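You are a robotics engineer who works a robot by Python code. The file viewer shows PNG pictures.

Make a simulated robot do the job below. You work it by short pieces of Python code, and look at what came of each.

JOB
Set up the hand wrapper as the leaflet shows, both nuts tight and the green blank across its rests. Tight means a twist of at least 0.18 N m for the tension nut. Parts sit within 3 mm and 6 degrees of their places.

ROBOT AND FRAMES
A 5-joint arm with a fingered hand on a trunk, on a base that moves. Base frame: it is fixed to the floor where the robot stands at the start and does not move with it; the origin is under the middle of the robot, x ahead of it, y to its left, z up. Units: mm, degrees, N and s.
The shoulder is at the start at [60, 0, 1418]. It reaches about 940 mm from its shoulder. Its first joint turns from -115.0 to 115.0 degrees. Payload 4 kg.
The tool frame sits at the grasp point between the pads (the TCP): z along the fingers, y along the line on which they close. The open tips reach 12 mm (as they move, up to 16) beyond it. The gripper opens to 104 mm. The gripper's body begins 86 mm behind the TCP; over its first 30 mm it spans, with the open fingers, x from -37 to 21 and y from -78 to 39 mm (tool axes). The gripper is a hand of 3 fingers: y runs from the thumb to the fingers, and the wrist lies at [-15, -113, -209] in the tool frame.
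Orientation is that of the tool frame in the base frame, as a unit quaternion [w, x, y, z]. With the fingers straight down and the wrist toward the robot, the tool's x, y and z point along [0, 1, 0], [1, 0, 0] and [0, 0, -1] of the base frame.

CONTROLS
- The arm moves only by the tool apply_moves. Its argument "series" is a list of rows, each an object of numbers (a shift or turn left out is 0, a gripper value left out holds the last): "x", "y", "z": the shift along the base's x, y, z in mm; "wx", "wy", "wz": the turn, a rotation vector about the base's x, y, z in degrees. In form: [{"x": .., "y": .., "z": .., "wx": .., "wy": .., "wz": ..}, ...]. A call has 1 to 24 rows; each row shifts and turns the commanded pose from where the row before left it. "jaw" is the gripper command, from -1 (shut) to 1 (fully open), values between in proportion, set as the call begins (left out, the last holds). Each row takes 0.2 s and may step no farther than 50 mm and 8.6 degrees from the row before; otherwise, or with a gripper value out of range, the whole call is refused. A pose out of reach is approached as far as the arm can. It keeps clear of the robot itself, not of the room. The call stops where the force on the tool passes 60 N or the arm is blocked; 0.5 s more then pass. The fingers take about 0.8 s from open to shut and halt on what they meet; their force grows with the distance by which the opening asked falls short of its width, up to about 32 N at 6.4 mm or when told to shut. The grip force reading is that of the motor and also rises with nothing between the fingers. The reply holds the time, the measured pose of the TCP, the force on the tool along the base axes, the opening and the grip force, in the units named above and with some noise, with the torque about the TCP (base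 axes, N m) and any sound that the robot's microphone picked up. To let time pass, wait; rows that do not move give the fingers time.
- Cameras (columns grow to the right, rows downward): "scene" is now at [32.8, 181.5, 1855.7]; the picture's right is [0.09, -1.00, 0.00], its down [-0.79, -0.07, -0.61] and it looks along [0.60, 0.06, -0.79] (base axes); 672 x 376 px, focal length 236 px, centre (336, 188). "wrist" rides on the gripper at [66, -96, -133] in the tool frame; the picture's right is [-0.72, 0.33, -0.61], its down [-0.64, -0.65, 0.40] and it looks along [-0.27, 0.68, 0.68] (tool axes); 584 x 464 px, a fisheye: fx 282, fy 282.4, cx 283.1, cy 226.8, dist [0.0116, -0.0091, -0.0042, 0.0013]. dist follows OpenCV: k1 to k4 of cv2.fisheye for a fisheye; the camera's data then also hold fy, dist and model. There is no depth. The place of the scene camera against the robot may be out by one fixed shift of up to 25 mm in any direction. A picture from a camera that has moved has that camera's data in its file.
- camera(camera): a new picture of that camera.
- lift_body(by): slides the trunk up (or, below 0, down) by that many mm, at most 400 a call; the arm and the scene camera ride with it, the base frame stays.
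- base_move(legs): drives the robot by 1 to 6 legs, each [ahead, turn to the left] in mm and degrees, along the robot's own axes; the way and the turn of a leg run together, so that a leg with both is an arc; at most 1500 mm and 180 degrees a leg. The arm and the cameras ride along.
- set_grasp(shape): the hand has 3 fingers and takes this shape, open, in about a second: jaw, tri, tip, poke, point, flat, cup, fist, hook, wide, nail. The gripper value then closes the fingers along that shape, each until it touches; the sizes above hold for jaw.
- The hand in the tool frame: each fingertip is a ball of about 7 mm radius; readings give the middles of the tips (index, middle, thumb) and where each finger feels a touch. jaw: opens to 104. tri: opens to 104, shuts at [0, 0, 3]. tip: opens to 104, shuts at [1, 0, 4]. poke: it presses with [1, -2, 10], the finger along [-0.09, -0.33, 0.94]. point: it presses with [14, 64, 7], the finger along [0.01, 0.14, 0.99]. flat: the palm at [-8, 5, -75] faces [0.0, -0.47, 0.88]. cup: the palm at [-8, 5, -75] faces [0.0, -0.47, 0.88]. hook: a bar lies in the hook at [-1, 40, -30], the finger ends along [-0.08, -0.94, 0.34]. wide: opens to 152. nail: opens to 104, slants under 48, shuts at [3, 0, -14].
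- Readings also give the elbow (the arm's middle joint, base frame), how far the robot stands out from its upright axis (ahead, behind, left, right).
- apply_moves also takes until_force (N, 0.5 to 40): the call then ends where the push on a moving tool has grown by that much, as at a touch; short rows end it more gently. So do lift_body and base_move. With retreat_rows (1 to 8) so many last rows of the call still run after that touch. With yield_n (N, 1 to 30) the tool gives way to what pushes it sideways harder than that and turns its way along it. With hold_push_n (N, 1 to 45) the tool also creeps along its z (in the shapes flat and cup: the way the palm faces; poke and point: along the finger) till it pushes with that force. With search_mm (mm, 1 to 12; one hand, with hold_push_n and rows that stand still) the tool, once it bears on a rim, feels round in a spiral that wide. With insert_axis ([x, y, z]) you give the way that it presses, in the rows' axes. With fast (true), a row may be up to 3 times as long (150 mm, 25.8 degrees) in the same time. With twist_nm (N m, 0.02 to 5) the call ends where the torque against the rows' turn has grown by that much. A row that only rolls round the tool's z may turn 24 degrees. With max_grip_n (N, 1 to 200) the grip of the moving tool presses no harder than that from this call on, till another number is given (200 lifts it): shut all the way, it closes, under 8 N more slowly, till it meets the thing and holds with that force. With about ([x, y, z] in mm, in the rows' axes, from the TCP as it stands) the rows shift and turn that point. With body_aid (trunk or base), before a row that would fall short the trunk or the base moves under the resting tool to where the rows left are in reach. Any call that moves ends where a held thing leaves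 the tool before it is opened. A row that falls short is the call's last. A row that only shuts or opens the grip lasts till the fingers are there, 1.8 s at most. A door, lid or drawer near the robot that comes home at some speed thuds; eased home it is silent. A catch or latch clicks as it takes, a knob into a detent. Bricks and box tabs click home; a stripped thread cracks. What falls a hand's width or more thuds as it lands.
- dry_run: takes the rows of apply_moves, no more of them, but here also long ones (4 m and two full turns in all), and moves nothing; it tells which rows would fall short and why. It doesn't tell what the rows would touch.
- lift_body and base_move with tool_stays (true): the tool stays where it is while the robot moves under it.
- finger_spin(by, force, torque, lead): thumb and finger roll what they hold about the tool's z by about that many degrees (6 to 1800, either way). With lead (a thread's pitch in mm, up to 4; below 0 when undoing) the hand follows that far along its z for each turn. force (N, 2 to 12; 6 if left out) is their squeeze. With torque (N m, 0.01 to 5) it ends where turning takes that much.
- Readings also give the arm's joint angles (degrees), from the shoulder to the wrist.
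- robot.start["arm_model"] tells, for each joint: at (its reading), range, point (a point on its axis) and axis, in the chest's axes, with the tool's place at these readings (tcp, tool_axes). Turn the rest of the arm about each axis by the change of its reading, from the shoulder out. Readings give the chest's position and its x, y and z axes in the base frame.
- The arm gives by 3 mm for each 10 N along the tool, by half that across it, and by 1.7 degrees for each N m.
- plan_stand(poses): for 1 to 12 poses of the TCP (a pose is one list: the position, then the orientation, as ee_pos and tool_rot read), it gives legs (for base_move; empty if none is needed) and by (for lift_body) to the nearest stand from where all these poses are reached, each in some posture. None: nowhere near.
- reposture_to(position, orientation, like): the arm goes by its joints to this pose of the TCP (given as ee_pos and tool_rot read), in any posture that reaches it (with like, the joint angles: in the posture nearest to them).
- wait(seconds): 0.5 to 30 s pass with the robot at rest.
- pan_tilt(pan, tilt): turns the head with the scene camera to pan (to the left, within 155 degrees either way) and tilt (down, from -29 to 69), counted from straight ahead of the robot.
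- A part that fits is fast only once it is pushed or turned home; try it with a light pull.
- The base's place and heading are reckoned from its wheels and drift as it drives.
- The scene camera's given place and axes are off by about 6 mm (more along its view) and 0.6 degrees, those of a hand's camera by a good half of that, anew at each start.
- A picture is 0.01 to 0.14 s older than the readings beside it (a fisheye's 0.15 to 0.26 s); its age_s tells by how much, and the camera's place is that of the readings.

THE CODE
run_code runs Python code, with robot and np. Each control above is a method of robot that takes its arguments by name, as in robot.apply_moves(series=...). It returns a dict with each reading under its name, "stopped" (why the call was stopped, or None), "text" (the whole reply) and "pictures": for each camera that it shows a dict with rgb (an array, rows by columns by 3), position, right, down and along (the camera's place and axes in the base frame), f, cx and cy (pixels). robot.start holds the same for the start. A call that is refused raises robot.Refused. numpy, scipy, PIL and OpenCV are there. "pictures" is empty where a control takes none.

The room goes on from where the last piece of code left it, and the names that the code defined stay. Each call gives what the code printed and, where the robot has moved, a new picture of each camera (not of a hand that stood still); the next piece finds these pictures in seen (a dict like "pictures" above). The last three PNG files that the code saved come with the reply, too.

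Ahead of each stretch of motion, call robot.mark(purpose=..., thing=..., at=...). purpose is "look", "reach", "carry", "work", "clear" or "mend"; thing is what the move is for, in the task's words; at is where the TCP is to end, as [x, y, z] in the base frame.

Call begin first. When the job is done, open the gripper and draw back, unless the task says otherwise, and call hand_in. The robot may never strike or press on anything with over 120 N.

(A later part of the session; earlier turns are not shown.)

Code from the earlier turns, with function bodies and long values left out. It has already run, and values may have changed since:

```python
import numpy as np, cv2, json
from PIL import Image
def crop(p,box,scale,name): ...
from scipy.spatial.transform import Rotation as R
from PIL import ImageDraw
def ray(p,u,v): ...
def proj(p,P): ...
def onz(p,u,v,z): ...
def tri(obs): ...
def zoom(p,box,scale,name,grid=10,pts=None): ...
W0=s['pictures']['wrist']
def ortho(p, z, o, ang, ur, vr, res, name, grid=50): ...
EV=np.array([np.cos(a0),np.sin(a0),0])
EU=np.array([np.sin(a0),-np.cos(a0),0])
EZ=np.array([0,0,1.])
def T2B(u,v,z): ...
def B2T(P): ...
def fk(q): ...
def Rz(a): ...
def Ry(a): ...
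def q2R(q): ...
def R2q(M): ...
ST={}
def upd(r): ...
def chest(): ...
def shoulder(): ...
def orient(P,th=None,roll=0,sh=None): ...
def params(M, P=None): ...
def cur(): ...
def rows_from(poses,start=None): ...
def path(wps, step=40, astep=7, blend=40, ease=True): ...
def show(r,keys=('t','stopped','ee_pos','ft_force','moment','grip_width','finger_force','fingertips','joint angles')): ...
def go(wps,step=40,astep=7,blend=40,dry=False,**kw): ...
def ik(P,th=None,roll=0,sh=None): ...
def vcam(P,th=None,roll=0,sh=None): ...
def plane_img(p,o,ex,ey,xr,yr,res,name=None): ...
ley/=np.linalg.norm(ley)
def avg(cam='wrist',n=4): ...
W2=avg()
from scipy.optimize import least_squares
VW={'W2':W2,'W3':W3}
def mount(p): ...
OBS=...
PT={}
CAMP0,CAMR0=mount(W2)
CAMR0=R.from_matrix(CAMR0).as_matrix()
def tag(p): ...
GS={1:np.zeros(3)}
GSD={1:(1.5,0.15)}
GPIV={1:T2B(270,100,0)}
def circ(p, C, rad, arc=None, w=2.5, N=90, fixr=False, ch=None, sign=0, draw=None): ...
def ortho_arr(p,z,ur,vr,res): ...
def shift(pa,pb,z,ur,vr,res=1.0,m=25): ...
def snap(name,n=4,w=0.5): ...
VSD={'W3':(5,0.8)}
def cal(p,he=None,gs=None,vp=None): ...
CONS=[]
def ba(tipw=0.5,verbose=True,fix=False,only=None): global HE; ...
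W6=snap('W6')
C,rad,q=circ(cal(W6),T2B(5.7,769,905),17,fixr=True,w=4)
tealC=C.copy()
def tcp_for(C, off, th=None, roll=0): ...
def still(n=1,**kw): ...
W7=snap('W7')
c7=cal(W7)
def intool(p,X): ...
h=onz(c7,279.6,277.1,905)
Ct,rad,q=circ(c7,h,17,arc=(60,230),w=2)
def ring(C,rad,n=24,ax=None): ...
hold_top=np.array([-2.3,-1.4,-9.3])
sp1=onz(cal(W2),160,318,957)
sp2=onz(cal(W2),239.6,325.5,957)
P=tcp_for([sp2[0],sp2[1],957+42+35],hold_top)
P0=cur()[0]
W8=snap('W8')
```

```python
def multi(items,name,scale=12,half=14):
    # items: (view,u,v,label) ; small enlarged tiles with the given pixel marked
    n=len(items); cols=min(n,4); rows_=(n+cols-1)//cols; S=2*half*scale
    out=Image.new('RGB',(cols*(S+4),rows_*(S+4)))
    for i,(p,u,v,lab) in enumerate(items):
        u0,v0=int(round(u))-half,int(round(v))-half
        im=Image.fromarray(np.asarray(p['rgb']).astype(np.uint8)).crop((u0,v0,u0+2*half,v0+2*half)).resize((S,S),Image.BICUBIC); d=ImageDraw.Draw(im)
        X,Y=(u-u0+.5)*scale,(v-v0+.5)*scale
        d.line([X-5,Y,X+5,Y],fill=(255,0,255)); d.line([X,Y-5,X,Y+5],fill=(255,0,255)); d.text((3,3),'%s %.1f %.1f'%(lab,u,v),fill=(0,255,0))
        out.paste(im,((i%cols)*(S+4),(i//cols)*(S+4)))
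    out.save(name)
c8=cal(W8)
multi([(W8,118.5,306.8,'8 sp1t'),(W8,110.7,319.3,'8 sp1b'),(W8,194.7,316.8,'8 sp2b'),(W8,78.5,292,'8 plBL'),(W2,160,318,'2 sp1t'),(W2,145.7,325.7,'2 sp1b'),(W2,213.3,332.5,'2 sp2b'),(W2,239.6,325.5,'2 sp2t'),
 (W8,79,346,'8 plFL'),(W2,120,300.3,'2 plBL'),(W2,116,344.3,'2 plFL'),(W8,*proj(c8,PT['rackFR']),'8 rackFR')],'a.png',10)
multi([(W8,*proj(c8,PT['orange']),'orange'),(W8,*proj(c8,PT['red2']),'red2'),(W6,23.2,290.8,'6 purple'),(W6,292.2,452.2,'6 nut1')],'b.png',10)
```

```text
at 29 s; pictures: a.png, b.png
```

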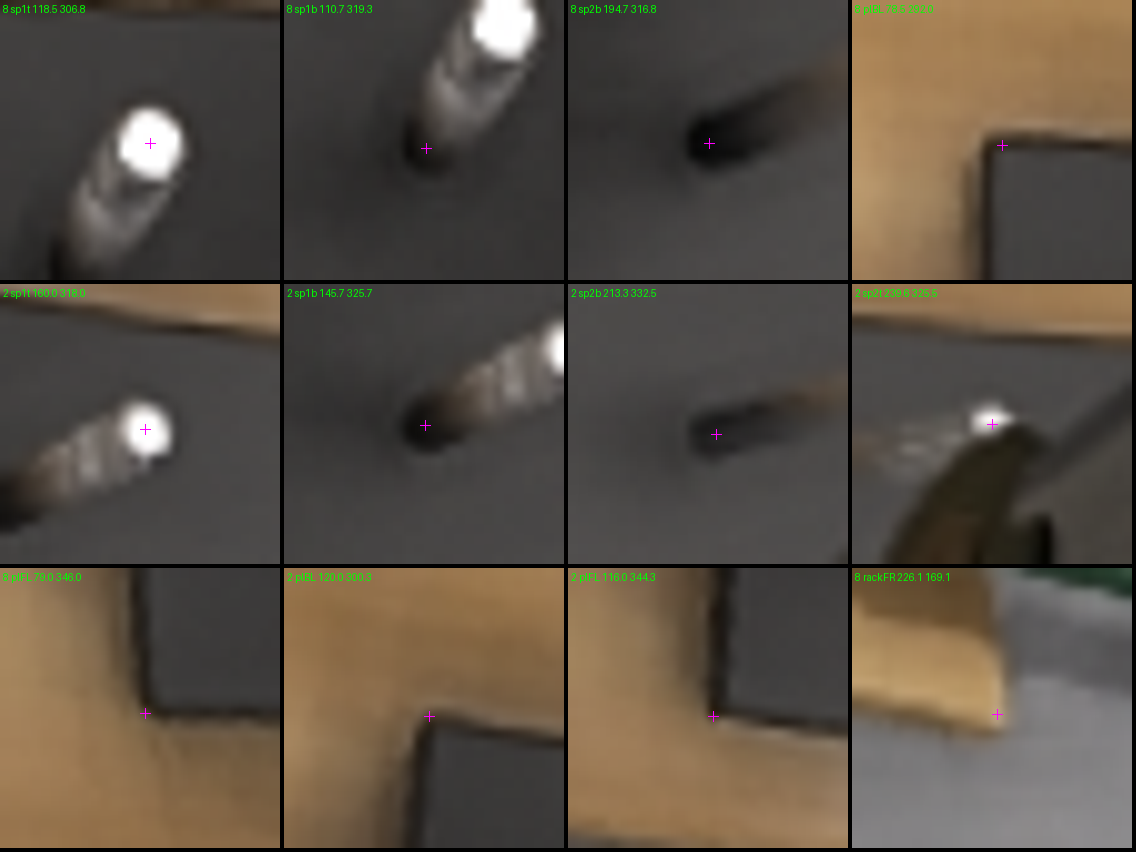

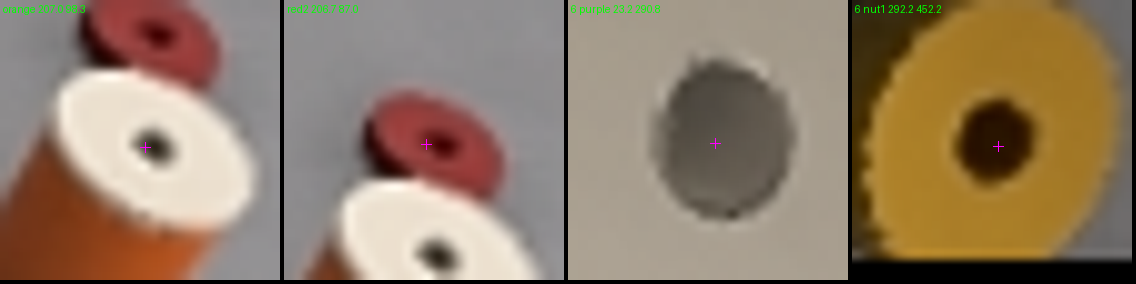

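```python
o=proj(c8,PT['orange']); r2=proj(c8,PT['red2'])
OBS['orange']['W8']=(o[0]+0.7,o[1]); OBS['red2']['W8']=(r2[0]+1.1,r2[1]); OBS['rackFR']['W8']=(227,169.8)
OBS['purple']['W6']=(23.9,290.5); OBS['nut1']['W6']=(291.9,451.7)
OBS['sp1t']={'W8':(118.5,306.9),'W2':(160.1,318.1)}; OBS['sp1b']={'W8':(110.9,319.4),'W2':(145.9,325.9)}
OBS['sp2b']={'W8':(194.9,316.8),'W2':(213.0,332.7)}
OBS['plBL']={'W8':(77.3,291.4),'W2':(120.1,300.2)}; OBS['plFL']={'W8':(79.4,346.2),'W2':(116.2,344.4)}
CONS+= [lambda D:(D['sp1t'][:2]-D['sp1b'][:2])/0.2, lambda D:np.array([D['sp1b'][2]-D['sp2b'][2],D['sp1b'][2]-D['plBL'][2],D['sp1b'][2]-D['plFL'][2]])/0.3,
 lambda D:np.array([D[k][2]-D['sLoBL'][2] for k in ('sLoBR','sLoFR','sLoFL','sLiBL','sLiBR','sLiFR','sLiFL')])/0.3]
ba()
sp1=PT['sp1t']; sp2=np.r_[PT['sp2b'][:2],sp1[2]]
print('sp2',B2T(sp2),B2T(onz(cal(W2),239.6,325.7,sp1[2])))
hz=intool(W7,[0,0,0])  # unused
h7=onz(cal(W7),279.6,277.1,PT['purple'][2]); hold_top=intool(W7,h7); print('held',hold_top)
h8=onz(cal(W8),280.2,277.2,W8['P'][2]-hold_top[2]); print(intool(W8,h8),B2T(h8),B2T(W8['P']),B2T(cur()[0]))
```

```text
HE [-7.54  2.76 -1.32  0.08  0.25  0.07] sd [1.27 1.91 2.22 0.18 0.13 0.14] rms 0.41 {1: array([ 0.26,  0.08, -0.1 ])}
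sLoBL [255.2 611.8 897.5] sdz 3.2 {'W2': [-0.3, 0.0], 'W3': [0.2, -0.0]}
sLoBR [297.5 611.4 897.6] sdz 3.2 {'W2': [-0.1, 0.1], 'W3': [0.1, -0.1]}
sLoFR [297.7 543.9 897.5] sdz 3.2 {'W2': [-0.1, 0.0], 'W3': [0.1, -0.0]}
sLoFL [255.1 544.1 897.6] sdz 3.2 {'W2': [0.2, 0.0], 'W3': [-0.2, -0.0]}
sLiBL [267.3 598.5 897.7] sdz 3.2 {'W2': [0.3, 0.3], 'W3': [-0.1, -0.2]}
sLiBR [286.2 598.2 897.5] sdz 3.2 {'W2': [-0.1, 0.0], 'W3': [0.1, -0.0]}
sLiFR [285.4 557.1 897.4] sdz 3.2 {'W2': [-0.1, -0.3], 'W3': [0.0, 0.3]}
sLiFL [267.6 557.3 897.6] sdz 3.2 {'W2': [0.4, -0.2], 'W3': [-0.3, 0.1]}
boardBL [227.5 617.8 874.8] sdz 3.4 {'W2': [-0.0, 0.0], 'W3': [0.0, -0.0]}
orange [540.7 787.5 903.3] sdz 2.8 {'W2': [0.1, -0.1], 'W3': [-0.1, -0.0], 'W8': [-0.0, 0.1]}
red2 [562.3 872.5 865.3] sdz 3.4 {'W2': [0.1, 0.0], 'W3': [0.2, -0.1], 'W8': [-0.2, 0.1]}
nut1 [133.6 730.2 871.6] sdz 3.2 {'W2': [0.0, -0.2], 'W3': [-0.0, 0.1], 'W4': [-0.1, -0.2], 'W5': [-0.1, 0.1], 'W7': [0.0, -0.0], 'W6': [0.1, 0.1]}
rackFL [167.1 689.7 862.8] sdz 3.7 {'W2': [-0.1, 0.1], 'W3': [0.1, -0.0]}
rackFR [585.7 687.1 865.5] sdz 3.5 {'W2': [0.2, 0.3], 'W3': [-0.1, 0.0], 'W8': [-0.1, -0.3]}
leafBL [ 47.1 777.6 863.2] sdz 3.2 {'W3': [-0.0, 0.0], 'W4': [0.0, -0.0]}
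purple [-53.  645.5 903.2] sdz 2.7 {'W4': [-0.1, 0.0], 'W5': [0.2, -0.0], 'W7': [0.0, 0.1], 'W6': [-0.1, -0.0]}
teal0 [-27.7 735.8 903.2] sdz 2.8 {'W3': [-0.0, 0.0], 'W4': [0.0, -0.0]}
sp1t [423.2 476.2 958.4] sdz 5.0 {'W8': [0.0, -0.1], 'W2': [-0.1, 0.0]}
sp1b [423.2 476.2 889.3] sdz 5.7 {'W8': [0.3, -0.0], 'W2': [-0.4, 0.1]}
sp2b [507.2 476.1 889.3] sdz 5.7 {'W8': [0.2, 0.1], 'W2': [-0.2, -0.2]}
plBL [391.7 500.8 889.3] sdz 5.7 {'W8': [-0.1, -0.1], 'W2': [0.1, 0.1]}
plFL [391.1 452.  889.3] sdz 5.7 {'W8': [-0.2, 0.3], 'W2': [0.3, -0.3]}
tips [[0.7, -0.3], [-0.1, 0.7]]
sp2 [507.18992321 476.13833328 958.41632782] [506.35400826 475.99571188 958.41632782]
held [-3.39765775  0.19952345 -7.49504841]
[-3.6999017   0.37784716 -7.52172186] [ 507.27853958  477.52792032 1031.65398524] [ 504.11406388  479.58186376 1024.15893683] [ 504.56162173  478.64849303 1024.8       ]
at 29 s; pictures: none, as the robot has not moved
```

```python
tag(W0); W0['g']=2; VW['W0']=W0; GS[2]=np.zeros(3); GSD[2]=(30,3); GPIV[2]=np.zeros(3)
it=[('plBL',107,112),('plFL',120,131),('sp1t',154.7,84.3),('sp1b',130.5,122.3),('sp2b',166.5,130),('sp2t',188.5,99),('orange',112,56.5),('red2',98,59),('rackFR',133,93.5),('sLoFL',22,76),('sLoFR',46.7,79),('sLiFR',39,73)]
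multi([(W0,u,v,k) for k,u,v in it],'a.png',10)
```

```text
at 29 s; pictures: a.png
```

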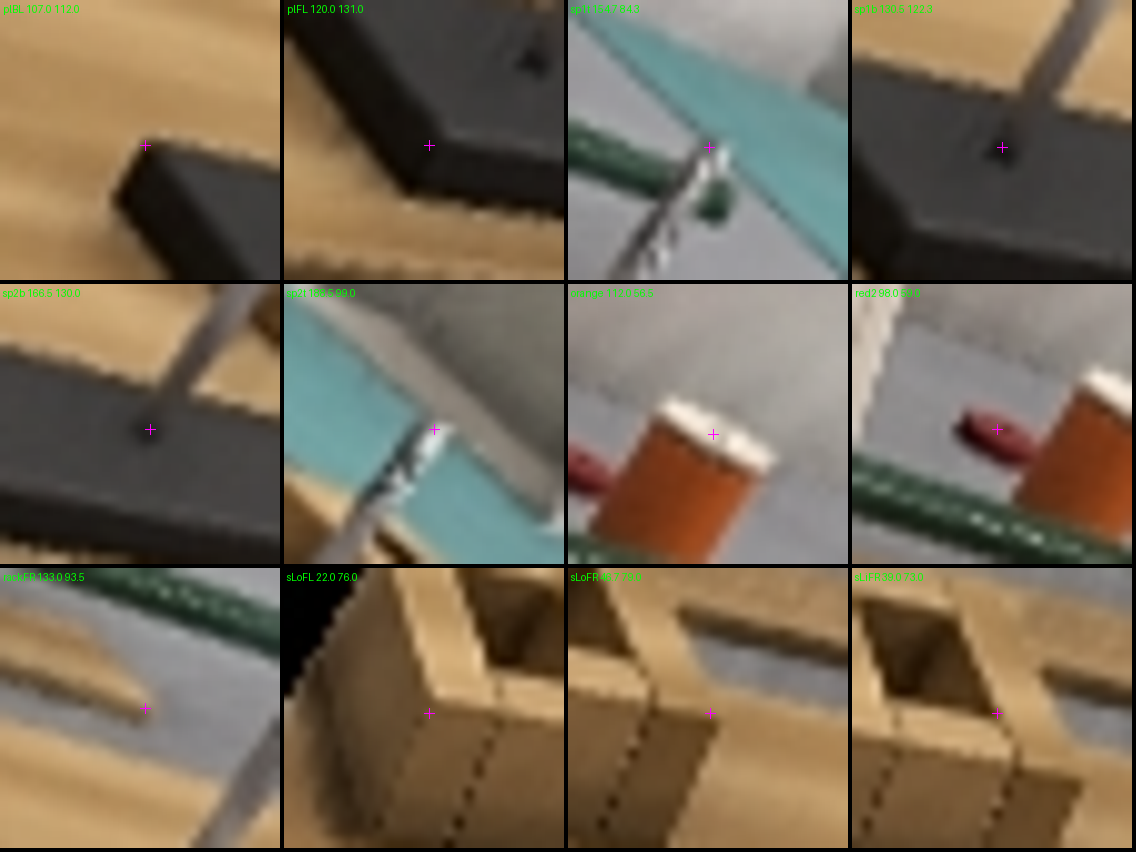

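```python
for k,u,v in [('plBL',107.2,111.6),('plFL',121.3,130.3),('sp1t',155,84.3),('sp1b',130.3,122.3),('sp2b',166.2,130.1),('orange',112.3,56.7),('red2',98.3,59.4),('rackFR',133.8,92.8),('sLoFL',22.6,74.6),('sLoFR',47.5,79.3),('sLiFR',39.1,73.7)]:
    OBS[k]['W0']=(u,v)
OBS['sp2t']={'W0':(188.8,98.8),'W2':(239.6,325.7)}
CONS.append(lambda D:np.r_[D['sp2t'][:2]-D['sp2b'][:2],D['sp2t'][2]-D['sp1t'][2]]/0.2)
ba(only=['sp1t','sp1b','sp2t','sp2b','plBL','plFL','orange','red2','rackFR','sLoFL','sLoFR','purple','nut1','boardBL','leafBL'])
sp1=PT['sp1t']; sp2=PT['sp2t']
h7=onz(cal(W7),279.6,277.1,PT['purple'][2]); hold_top=intool(W7,h7); print('held',hold_top)
h8=onz(cal(W8),280.2,277.2,W8['P'][2]-hold_top[2]); print(intool(W8,h8),B2T(h8))
```

```text
HE [-6.89  1.96 -2.78  0.23  0.22  0.1 ] sd [0.95 1.3  1.53 0.13 0.12 0.13] rms 0.55 {1: array([ 0.39,  0.33, -0.1 ]), 2: array([ 4.67,  5.72, -0.6 ])}
sLoFR [296.4 542.9 899.7] sdz 1.6 {'W2': [-0.3, -0.1], 'W3': [-0.0, -0.1], 'W0': [0.6, 0.1]}
sLoFL [254.4 542.9 899.7] sdz 1.6 {'W2': [0.4, 0.2], 'W3': [-0.1, 0.1], 'W0': [-0.4, -0.4]}
boardBL [226.8 616.4 877.2] sdz 2.0 {'W2': [-0.0, 0.0], 'W3': [0.0, -0.0]}
orange [539.  785.1 905. ] sdz 1.8 {'W2': [0.2, -0.0], 'W3': [-0.1, 0.1], 'W8': [0.0, 0.1], 'W0': [-0.3, -0.1]}
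red2 [560.6 870.1 866.6] sdz 2.1 {'W2': [0.1, 0.0], 'W3': [0.1, -0.1], 'W8': [-0.2, 0.1], 'W0': [0.1, 0.0]}
nut1 [133.3 728.5 873.6] sdz 2.1 {'W2': [0.1, -0.2], 'W3': [-0.0, 0.0], 'W4': [-0.2, -0.2], 'W5': [-0.1, 0.1], 'W7': [0.1, -0.0], 'W6': [0.1, 0.1]}
rackFR [583.6 685.2 867.5] sdz 2.0 {'W2': [0.2, 0.2], 'W3': [-0.1, 0.0], 'W8': [-0.2, -0.3], 'W0': [0.1, 0.1]}
leafBL [ 47.  775.8 865.1] sdz 2.2 {'W3': [-0.0, 0.0], 'W4': [0.0, -0.0]}
purple [-53.  644.2 904.9] sdz 1.8 {'W4': [-0.1, -0.0], 'W5': [0.2, -0.1], 'W7': [-0.0, 0.1], 'W6': [-0.1, -0.0]}
sp1t [422.2 475.7 958.1] sdz 1.5 {'W8': [-0.1, 0.0], 'W2': [-0.3, 0.1], 'W0': [0.2, 0.1]}
sp1b [422.1 475.6 890.7] sdz 1.6 {'W8': [0.5, -0.3], 'W2': [-0.2, -0.1], 'W0': [-0.1, 0.9]}
sp2b [505.9 475.2 890.9] sdz 1.6 {'W8': [0.3, 0.1], 'W2': [-0.0, -0.2], 'W0': [-0.5, 0.8]}
plBL [390.4 499.9 890.5] sdz 1.6 {'W8': [-0.1, -0.0], 'W2': [0.1, 0.1], 'W0': [0.1, -0.4]}
plFL [389.8 451.1 890.4] sdz 1.6 {'W8': [-0.3, 0.4], 'W2': [0.3, -0.3], 'W0': [0.2, -0.5]}
sp2t [505.9 475.2 958.1] sdz 1.5 {'W0': [-0.1, -0.3], 'W2': [-0.0, 0.2]}
tips [[0.8, -0.3], [-0.1, 0.6]]
held [-2.68916779 -1.33405842 -9.14741995]
[-2.99669569 -1.03643159 -9.17184195] [ 505.85519877  476.84869385 1033.30635678]
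at 29 s; pictures: none, as the robot has not moved
```

```python
hold_bot=intool(W7,h7-[0,0,42])+[-0.3,0.3,0]
def held(p,x): return p['P']+p['M']@np.asarray(x)
def rel(d,th=None,roll=0,**kw): return go([(cur()[0]+np.asarray(d,float),th,roll)],**kw)
def aim(p,x,target,th=None,roll=0):
    # shift of the TCP that brings the held point x to target once the tool has its planned orientation
    Pn=tcp_for(target,x,th,roll); return Pn-p['P']
d=aim(W8,hold_bot,sp2+[0,0,3]); print(d,B2T(held(W8,hold_bot)))
r=rel(d,step=20)
W9=snap('W9')
print(B2T(held(W9,hold_bot)).round(2),B2T(held(W9,hold_top)).round(2),B2T(sp2).round(2))
c9=cal(W9)
multi([(W9,*proj(c9,PT[k]),k) for k in ('sp1t','sp2b','plBL','plFL')]+[(W9,*proj(c9,held(W9,hold_top)),'hole')],'a.png',10)
```

```text
[ -1.00605547  -0.99226372 -30.20565462] [505.52722719 476.83698039 991.28324522]
{'t': 30.6, 'stopped': None, 'ee_pos': [678.3, -145.7, 995.2], 'ft_force': [-1.2, -0.6, -0.8], 'moment': [0.01, 0.02, 0.01], 'grip_width': 25.2, 'finger_force': 9.6, 'fingertips': [[5.8, 16.5, 4.0], [-11.4, 18.9, 3.1], [0.3, -22.5, 2.8]], 'joint angles': [25.3, 59.8, 0.0, 134.4, 0.0, -51.4, 0.0]}
   ['touch: [[3.3, 13.6, 4.2], [-10.4, 13.7, 4.4], [-1.1, -17.6, 3.7]]', "joints allow a turn about the tool's z of: [0.0, 0.0]"]
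[507.43 475.99 963.46] [ 507.14  476.04 1005.45] [505.94 475.25 958.1 ]
at 31 s; pictures: scene, wrist, a.png
```

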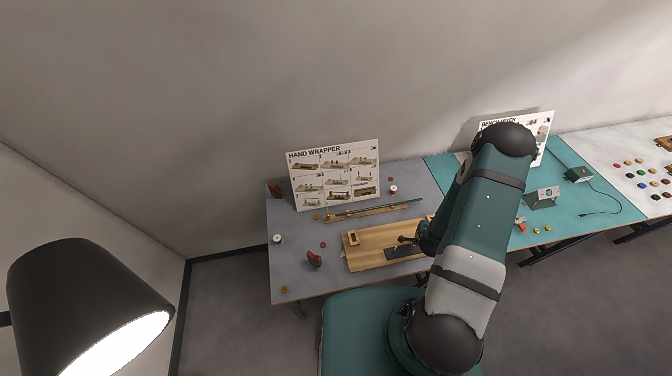

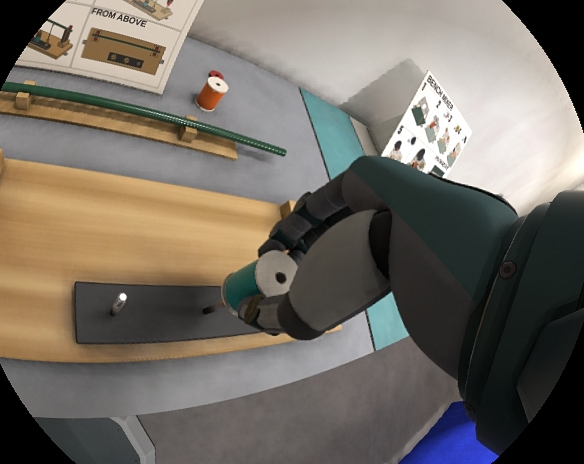

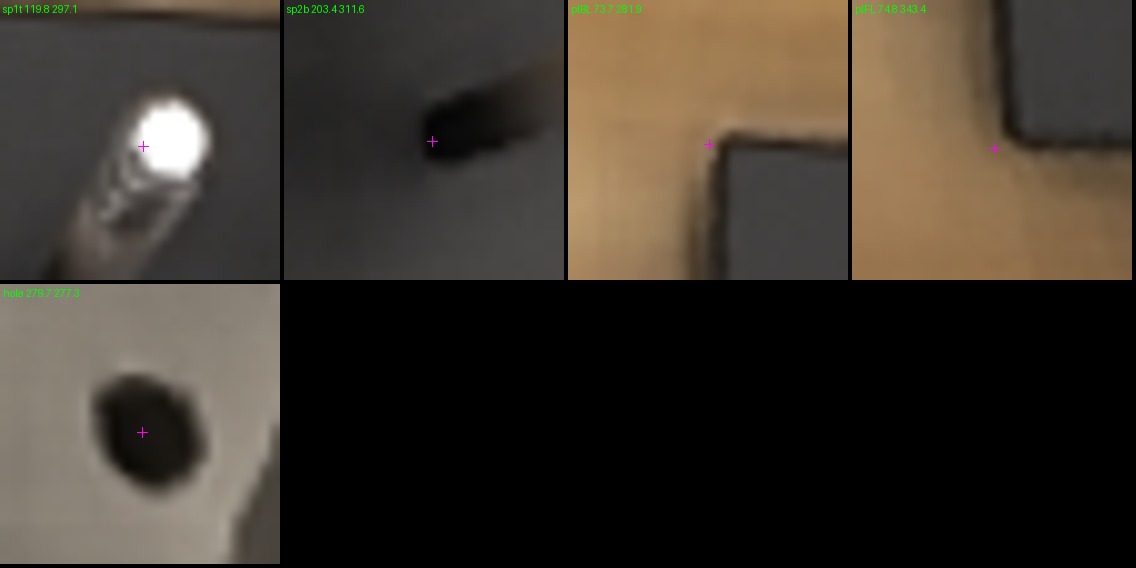

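```python
P,M=cur(); print('ee',B2T(P).round(2),'pic',B2T(W9['P']).round(2),np.degrees(R.from_matrix(M@W9['M'].T).as_rotvec()).round(2),ST['chest position'],ST['robot x, y, heading'])
obs9={'sp1t':(122.7,296.4),'sp2b':(205.3,310.7),'plBL':(75.0,281.3),'plFL':(76.5,343.3)}
def pnp(p,obs,sp=3,sr=0.05):
    f=lambda x:np.r_[np.concatenate([(proj(cal(p,vp=x),PT[k])-uv)/0.35 for k,uv in obs.items()]),x[:3]/sp,x[3:]/sr]
    so=least_squares(f,np.zeros(6),loss='soft_l1',f_scale=2); return so.x,so.fun[:-6]*0.35
x,e=pnp(W9,obs9); print(B2T(x[:3]).round(2),x[3:].round(2),e.round(1))
for v in VW: print(v,B2T(VW[v].get('vp',np.zeros(6))[:3]).round(2))
for i in range(3):
    r=upd(robot.wait(seconds=0.5)); p=tag(dict(robot.camera(camera='wrist')['pictures']['wrist'])); print(B2T(cur()[0]).round(2),B2T(p['P']).round(2),ST['chest position'],ST['joint angles'])
```

```text
ee [503.44 477.36 995.3 ] pic [505.85 478.79 996.32] [-0.21 -0.03 -0.09] [248.1, -158.6, 1417.4] [247.5, -162.7, 21.6]
[-1.5  -0.18 -1.55] [-0.01 -0.   -0.02] [-0.2 -0.1  0.1  0.3  0.3  0.  -0.1 -0.2]
W2 [-0.02  0.08 -0.05]
W3 [ 3.31 -3.07  0.39]
W4 [-0.22 -0.04 -0.1 ]
W5 [0.03 0.15 0.  ]
W6 [ 0.02 -0.11  0.09]
W7 [ 0.15 -0.02  0.  ]
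W8 [ 0.02 -0.06  0.07]
W0 [-0.    0.   -0.03]
W9 [0. 0. 0.]
[503.44 477.36 995.3 ] [505.85 478.79 996.32] [248.1, -158.6, 1417.4] [25.3, 59.8, 0.0, 134.4, 0.0, -51.4, 0.0]
[503.44 477.36 995.3 ] [505.85 478.79 996.32] [248.1, -158.6, 1417.4] [25.3, 59.8, 0.0, 134.4, 0.0, -51.4, 0.0]
[503.44 477.36 995.3 ] [505.85 478.79 996.32] [248.1, -158.5, 1417.4] [25.3, 59.8, 0.0, 134.4, 0.0, -51.4, 0.0]
at 33 s; pictures: scene, wrist
```

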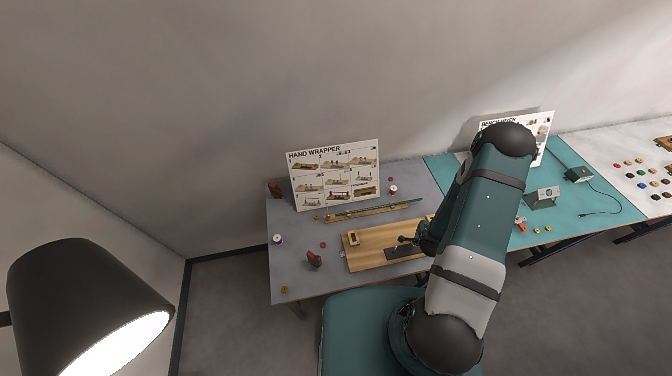

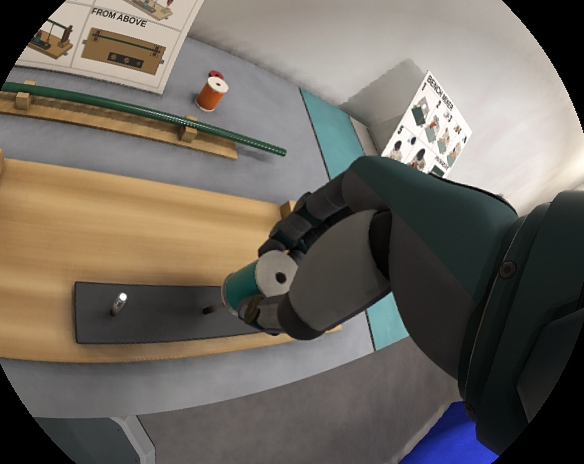

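```python
def snap(name,n=3,w=0.5):
    if w: upd(robot.wait(seconds=w))
    p=tag(avg('wrist',n)); P,M=cur()
    Mm=R.from_matrix([M,p['M']]).mean(weights=[0.3,0.7]).as_matrix(); Pm=(P+p['P'])/2
    p['P'],p['M']=Pm,Mm; p['position']=Pm+Mm@CAMP0; p['right'],p['down'],p['along']=(Mm@CAMR0).T
    p['g']=CURG; VW[name]=p; VSD[name]=(0.55,0.07); return p
CURG=0
for v in ('W0','W2','W4','W5','W6','W7','W8','W9'): VSD[v]=(0.8,0.08)
for k,uv in obs9.items(): OBS[k]['W9']=uv
def rowsT(seq):
    # plain shifts given in table axes (u,v,z)
    return [dict(zip('xyz',map(float,T2B(*d)))) for d in seq]
def mv(seq,**kw):
    r=upd(robot.apply_moves(series=rowsT(seq),**kw)); show(r); return r
r=mv([(-0.3,-0.5,-2)]+[(0,0,-2.5)]*3+[(0,0,-4)]*3,until_force=3)
```

```text
{'t': 34.4, 'stopped': None, 'ee_pos': [679.4, -146.2, 973.7], 'ft_force': [-0.1, 0.6, 0.1], 'moment': [-0.03, 0.01, -0.03], 'grip_width': 24.3, 'finger_force': 10.0, 'fingertips': [[5.3, 18.5, 4.1], [-11.4, 18.9, 3.1], [0.3, -22.5, 2.8]], 'joint angles': [25.3, 63.7, 0.0, 131.9, 0.0, -52.8, 0.0]}
   ['touch: [[3.7, 14.4, 3.9], [-9.6, 14.3, 3.8], [-0.6, -18.1, 2.8]]', "joints allow a turn about the tool's z of: [0.0, 0.0]"]
at 34 s; pictures: scene, wrist
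```

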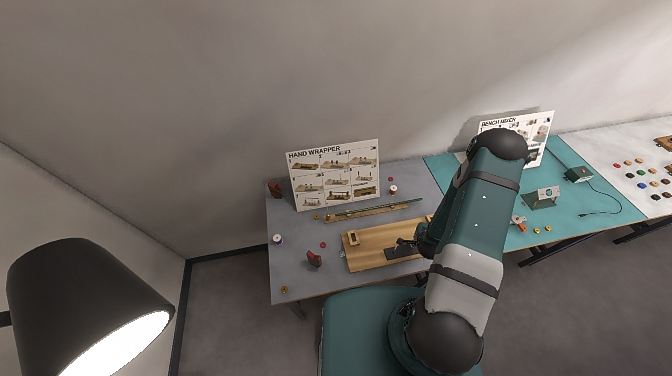

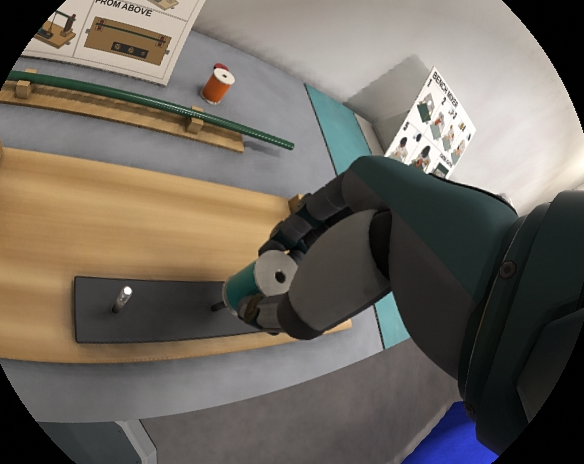

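```python
r=mv([(0,0,-8)]*5+[(0,0,-4),(0,0,-3)]+[(0,0,-2)]*4,until_force=3.5)
W10=snap('W10')
print(ST['ee_pos'],ST['ft_force'],B2T(held(W10,hold_bot)).round(1))
zoom(cal(W10),(100,200,340,380),5,'a.png',10,pts=[sp1,sp2])
```

```text
{'t': 37.6, 'stopped': "stopped in row 10: the force on the tool changed by as much as was asked; the commanded pose now lies on the row's line, as far along as the tool got", 'ee_pos': [678.4, -147.1, 925.4], 'ft_force': [1.1, -2.5, 1.4], 'moment': [-0.03, 0.01, -0.03], 'grip_width': 24.7, 'finger_force': 10.6, 'fingertips': [[6.5, 18.3, 4.9], [-11.4, 18.9, 3.1], [-1.1, -23.5, 2.2]], 'joint angles': [25.3, 72.9, 0.0, 125.3, 0.0, -55.4, 0.0]}
   ['touch: [[4.4, 13.6, 3.3], [-10.0, 13.9, 4.1], [-2.3, -18.6, 2.4]]', "joints allow a turn about the tool's z of: [0.0, 0.0]", "stopped in row 10: the force on the tool changed by as much as was asked; the commanded pose now lies on the row's line, as far along as the tool got"]
[678.4, -147.1, 925.4] [1.6, -2.4, 0.1] [506.2 473.9 892.6]
at 38 s; pictures: scene, wrist, a.png
```

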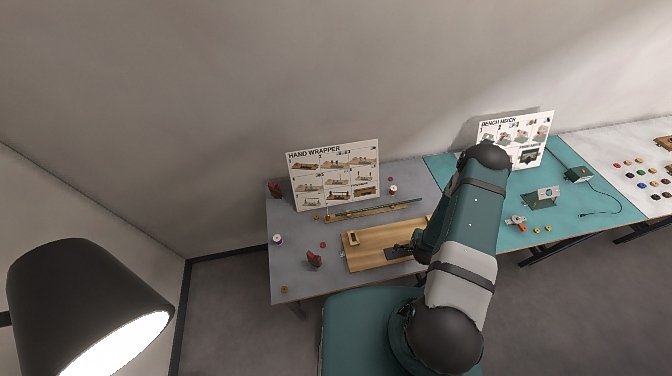

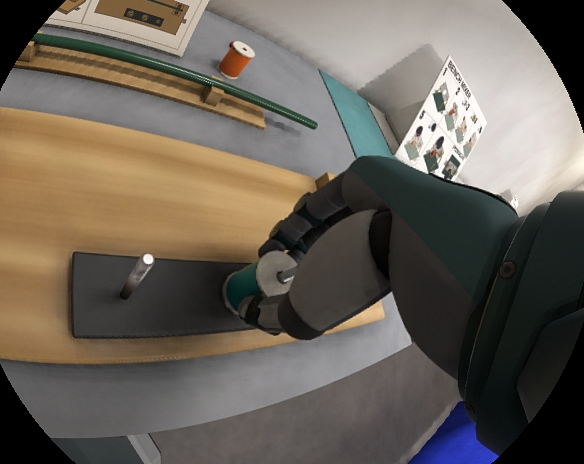

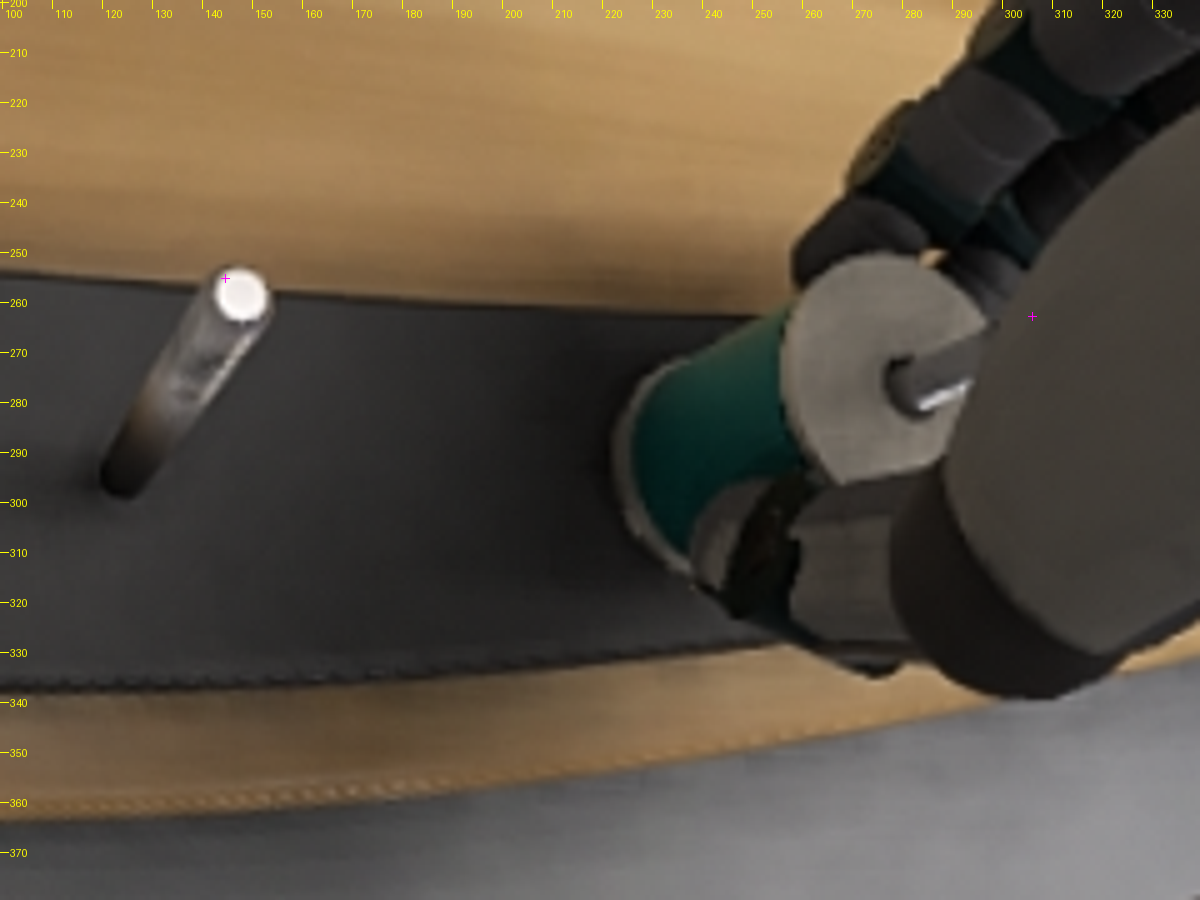

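```python
OBS['sp1t']['W10']=(147.7,258.3); OBS['sp1b']['W10']=(123.8,294.8)
c10=cal(W10)
multi([(W10,*proj(c10,PT[k]),k) for k in ('plBL','plFL','orange','rackFR')]+[(W10,123.8,294.8,'sp1b'),(W10,147.7,258.3,'sp1t')],'b.png',10)
robot.mark(purpose='clear',thing='teal spool',at=(cur()[0]+[0,0,70]).tolist())
r=still(1,jaw=0.3)
og=PT['orange']; P0=cur()[0]
robot.mark(purpose='reach',thing='orange spool',at=(og+[0,0,-10]).tolist())
r=go([(P0+[0,0,75],None,0),(og+T2B(-15,-50,85),None,0),(tcp_for(og,[-3,0,14]),None,0)],blend=35)
W11=snap('W11')
C,rad,q=circ(cal(W11),og,17,fixr=True,w=4); print(B2T(C).round(1),rad,q,proj(cal(W11),C))
zoom(cal(W11),(180,170,340,370),5,'a.png',10,pts=[og,PT['red2']])
```

```text
{'t': 39.4, 'stopped': None, 'ee_pos': [677.3, -146.1, 924.6], 'ft_force': [-0.4, 0.5, -0.2], 'moment': [0.02, -0.01, -0.02], 'grip_width': 68.5, 'finger_force': 0.1, 'fingertips': [[5.8, 41.3, 4.5], [-9.9, 41.2, 4.5], [0.3, -42.6, 2.2]], 'joint angles': [25.3, 72.9, 0.0, 125.4, 0.0, -55.5, 0.1]}
   ['mean force: [0.55, -1.02, 0.18]', "joints allow a turn about the tool's z of: [0.0, 0.0]"]
{'t': 42.2, 'stopped': None, 'ee_pos': [953.7, 3.5, 917.0], 'ft_force': [0.3, 0.5, -0.3], 'moment': [0.01, -0.04, 0.0], 'grip_width': 68.6, 'finger_force': 0.1, 'fingertips': [[5.8, 41.3, 4.5], [-9.9, 41.2, 4.5], [0.3, -42.6, 2.2]], 'joint angles': [10.8, 84.1, 0.0, 65.8, 0.0, -6.5, 0.1]}
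   ["joints allow a turn about the tool's z of: [0.0, 0.0]"]
[539.6 784.7 905. ] 17 (65, 0.21) [261.05440781 289.39214471]
at 43 s; pictures: scene, wrist, b.png, a.png
```

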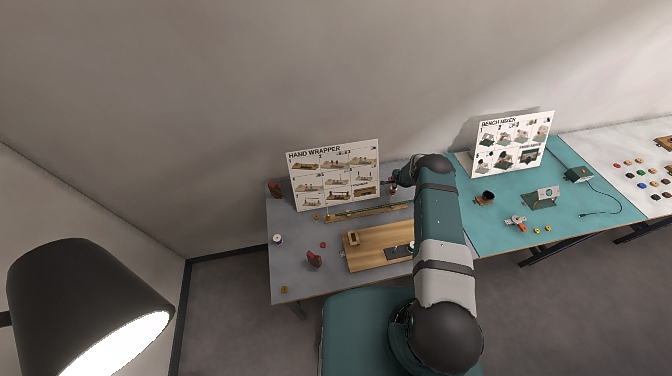

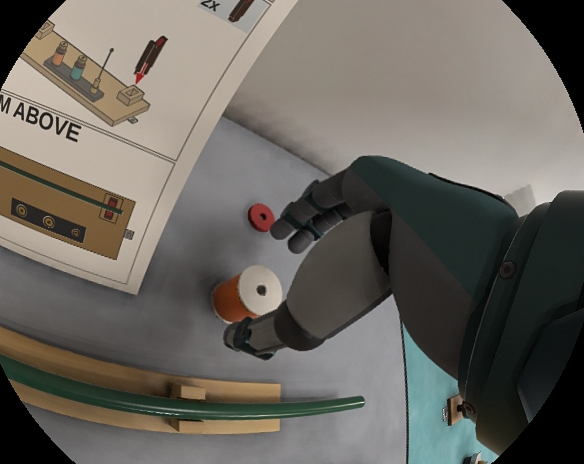

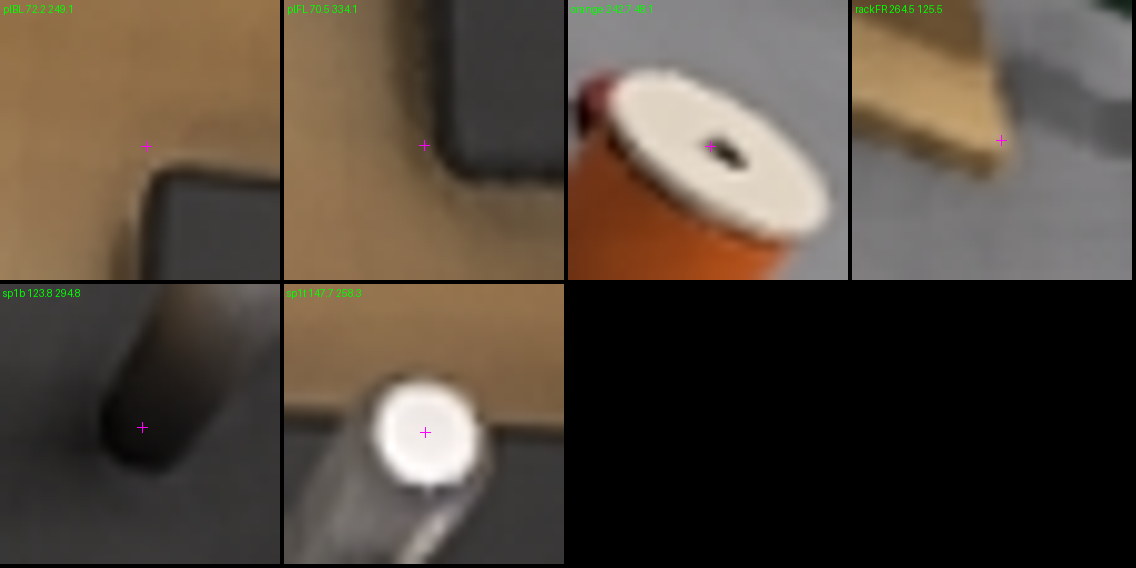

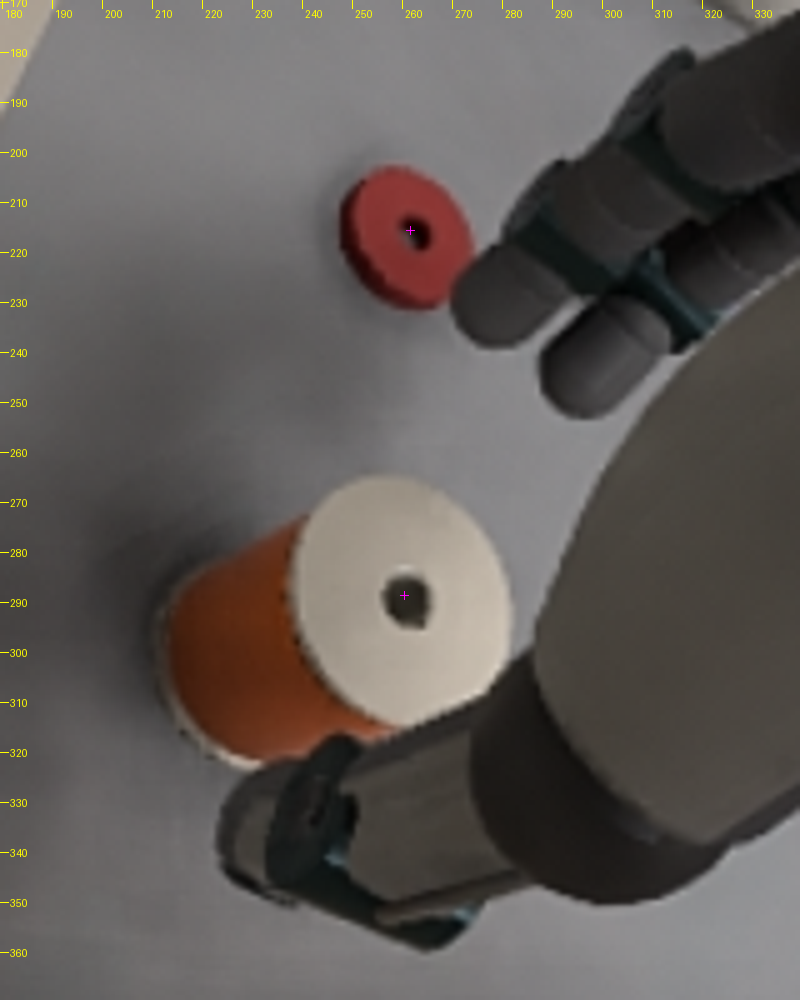

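```python
OBS['plBL']['W10']=(73.0,251.6); OBS['plFL']['W10']=(72.8,337.3); OBS['orange']['W10']=(244.1,46.9); OBS['rackFR']['W10']=(265.2,126.3)
OBS['orange']['W11']=(261.0,289.6); OBS['red2']['W11']=(262.4,216.2); OBS['rackFR']['W11']=(279.5,431.3)
ba(only=['sp1t','sp1b','sp2t','sp2b','plBL','plFL','orange','red2','rackFR','sLoFL','purple','nut1','boardBL','leafBL'])
for v in VW: print(v,B2T(VW[v].get('vp',np.zeros(6))[:3]).round(2),end='; ')
lo=PT['leafBL']
plane_img(cal(W11),lo,EU,ley,(270,440),(-10,190),0.18,'a.png')
zoom(W11,(160,370,380,450),5,'b.png',10)
```

```text
HE [-6.41  1.46 -3.11  0.25  0.17  0.15] sd [1.04 1.58 1.77 0.11 0.11 0.12] rms 0.58 {1: array([ 0.05, -0.33, -0.07]), 2: array([ 4.43,  4.  , -0.53])}
sLoFL [254.6 541.8 900.5] sdz 1.9 {'W2': [0.4, 0.2], 'W3': [-0.0, 0.1], 'W0': [-0.4, -0.4]}
boardBL [226.9 615.3 877.8] sdz 2.4 {'W2': [-0.0, 0.0], 'W3': [0.0, -0.0]}
orange [538.6 783.8 906.3] sdz 2.2 {'W2': [0.1, -0.2], 'W3': [-0.0, -0.0], 'W8': [-0.0, -0.2], 'W0': [-0.2, -0.4], 'W10': [-0.5, 0.9], 'W11': [0.2, 0.1]}
red2 [560.9 869.  867.4] sdz 2.5 {'W2': [0.1, 0.0], 'W3': [0.1, -0.1], 'W8': [-0.1, 0.1], 'W0': [0.2, 0.0], 'W11': [-0.1, -0.0]}
nut1 [133.3 727.7 874.1] sdz 2.5 {'W2': [0.0, -0.3], 'W3': [0.0, 0.1], 'W4': [-0.1, -0.1], 'W5': [-0.1, 0.1], 'W7': [0.0, -0.0], 'W6': [0.0, 0.0]}
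rackFR [583.6 683.9 868.2] sdz 2.1 {'W2': [0.1, 0.3], 'W3': [-0.2, 0.1], 'W8': [-0.2, -0.2], 'W0': [0.2, 0.2], 'W10': [0.3, -0.3], 'W11': [-0.1, -0.1]}
leafBL [ 47.  774.9 865.9] sdz 2.5 {'W3': [-0.1, 0.0], 'W4': [0.0, -0.0]}
purple [-52.9 643.6 906.1] sdz 2.2 {'W4': [-0.0, 0.1], 'W5': [0.1, -0.1], 'W7': [-0.0, 0.0], 'W6': [-0.0, -0.0]}
sp1t [422.3 474.7 958.8] sdz 1.8 {'W8': [0.0, -0.0], 'W2': [-0.2, 0.0], 'W0': [0.2, -0.0], 'W9': [-0.2, -0.1], 'W10': [-0.1, 0.1]}
sp1b [422.1 474.6 891.4] sdz 2.0 {'W8': [0.4, -0.3], 'W2': [-0.2, -0.1], 'W0': [-0.2, 0.9], 'W10': [0.2, -0.1]}
sp2b [506.  474.3 891.6] sdz 2.0 {'W8': [0.2, -0.0], 'W2': [0.0, -0.3], 'W0': [-0.5, 0.8], 'W9': [-0.0, 0.2]}
plBL [390.3 498.8 891.2] sdz 2.0 {'W8': [-0.2, 0.1], 'W2': [-0.1, 0.2], 'W0': [0.0, -0.4], 'W9': [0.1, 0.1], 'W10': [0.1, -0.2]}
plFL [389.9 449.8 891.1] sdz 2.0 {'W8': [-0.1, 0.5], 'W2': [0.4, -0.1], 'W0': [0.3, -0.4], 'W9': [0.1, -0.1], 'W10': [-0.3, -0.1]}
sp2t [506.1 474.3 958.8] sdz 1.8 {'W0': [-0.1, -0.3], 'W2': [0.1, 0.1]}
tips [[1.1, -0.5], [0.0, 0.4]]
W2 [ 0.21 -0.07  0.21]; W3 [ 4.11 -3.18  1.05]; W4 [-0.15  0.   -0.3 ]; W5 [ 0.07  0.34 -0.07]; W6 [ 0.02 -0.23  0.29]; W7 [ 0.16 -0.13  0.17]; W8 [ 0.55 -0.78  0.75]; W0 [-0.    0.    0.46]; W9 [-0.82 -0.88 -0.66]; W10 [-0.25  0.74 -0.4 ]; W11 [ 0.13  0.07 -0.02];
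at 43 s; pictures: a.png, b.png
```

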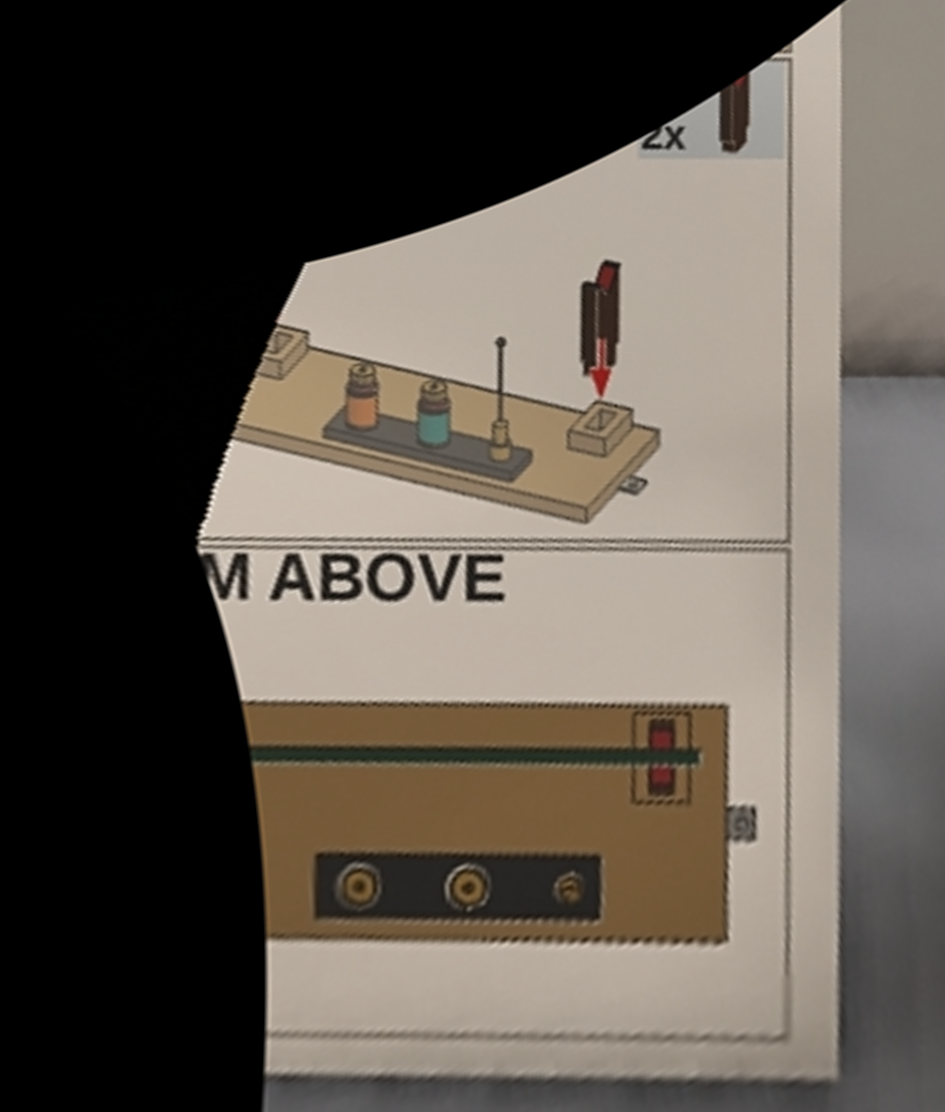

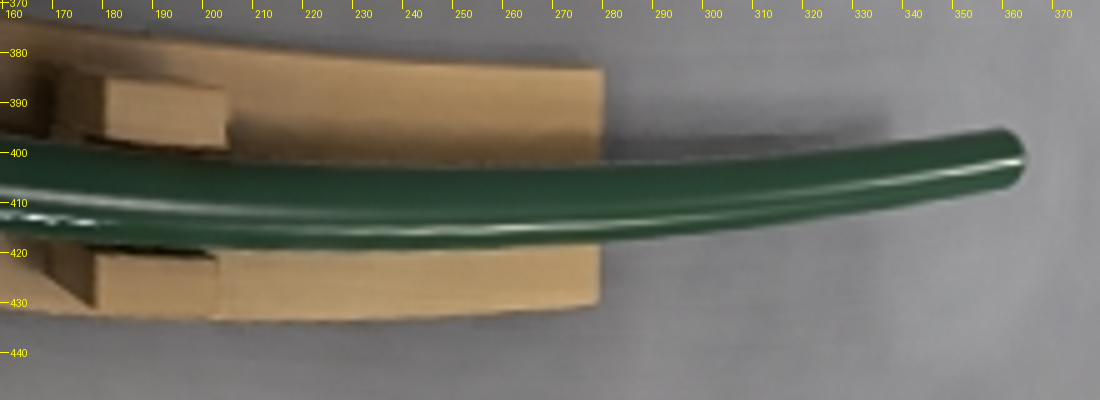

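```python
og=PT['orange'].copy(); ZT=og[2]
def truepose(p):
    vp=p.get('vp',np.zeros(6)); Q=R.from_rotvec(np.radians(vp[3:])).as_matrix(); M=Q@p['M']
    return np.array(p['position'])+vp[:3]-M@CAMP0, M
def intool(p,X): P,M=truepose(p); return M.T@(np.asarray(X)-P)
def held(p,x): P,M=truepose(p); return P+M@np.asarray(x)
def aim(p,x,target,th=None,roll=0): return tcp_for(target,x,th,roll)-truepose(p)[0]
d=aim(W11,[-2.5,-1,-9.5],og); print(d)
r=rel(d,step=20)
r=still(1,jaw=-1,max_grip_n=10)
W12=snap('W12')
c=cal(W12)
zoom(c,(200,220,320,340),8,'a.png',10,pts=ring(og,17)+ring(og-[0,0,42],17)+[og])
multi([(W12,*proj(c,PT[k]),k) for k in ('red2','rackFR')],'b.png',10)
```

```text
[ -2.50352963  -1.99705085 -20.82007529]
{'t': 43.5, 'stopped': None, 'ee_pos': [950.4, 1.4, 897.3], 'ft_force': [-0.2, 0.3, -0.1], 'moment': [0.0, -0.01, 0.0], 'grip_width': 68.6, 'finger_force': 0.0, 'fingertips': [[5.8, 41.3, 4.5], [-9.9, 41.2, 4.5], [0.3, -42.6, 2.2]], 'joint angles': [10.9, 87.2, 0.0, 63.3, 0.0, -7.3, 0.0]}
   ["joints allow a turn about the tool's z of: [0.0, 0.0]"]
{'t': 45.6, 'stopped': None, 'ee_pos': [950.2, 1.6, 897.7], 'ft_force': [0.3, -0.2, 0.1], 'moment': [-0.03, -0.01, -0.01], 'grip_width': 22.7, 'finger_force': 6.8, 'fingertips': [[5.5, 15.8, 3.6], [-11.5, 16.7, 3.9], [0.1, -25.2, 3.3]], 'joint angles': [10.9, 87.1, 0.0, 63.4, 0.0, -7.4, 0.0]}
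   ['mean force: [0.06, 0.08, 0.22]', 'touch: [[4.5, 11.2, 4.1], [-10.5, 12.0, 3.5], [-0.5, -19.2, 3.7]]', "joints allow a turn about the tool's z of: [0.0, 0.0]"]
at 46 s; pictures: scene, wrist, a.png, b.png
```

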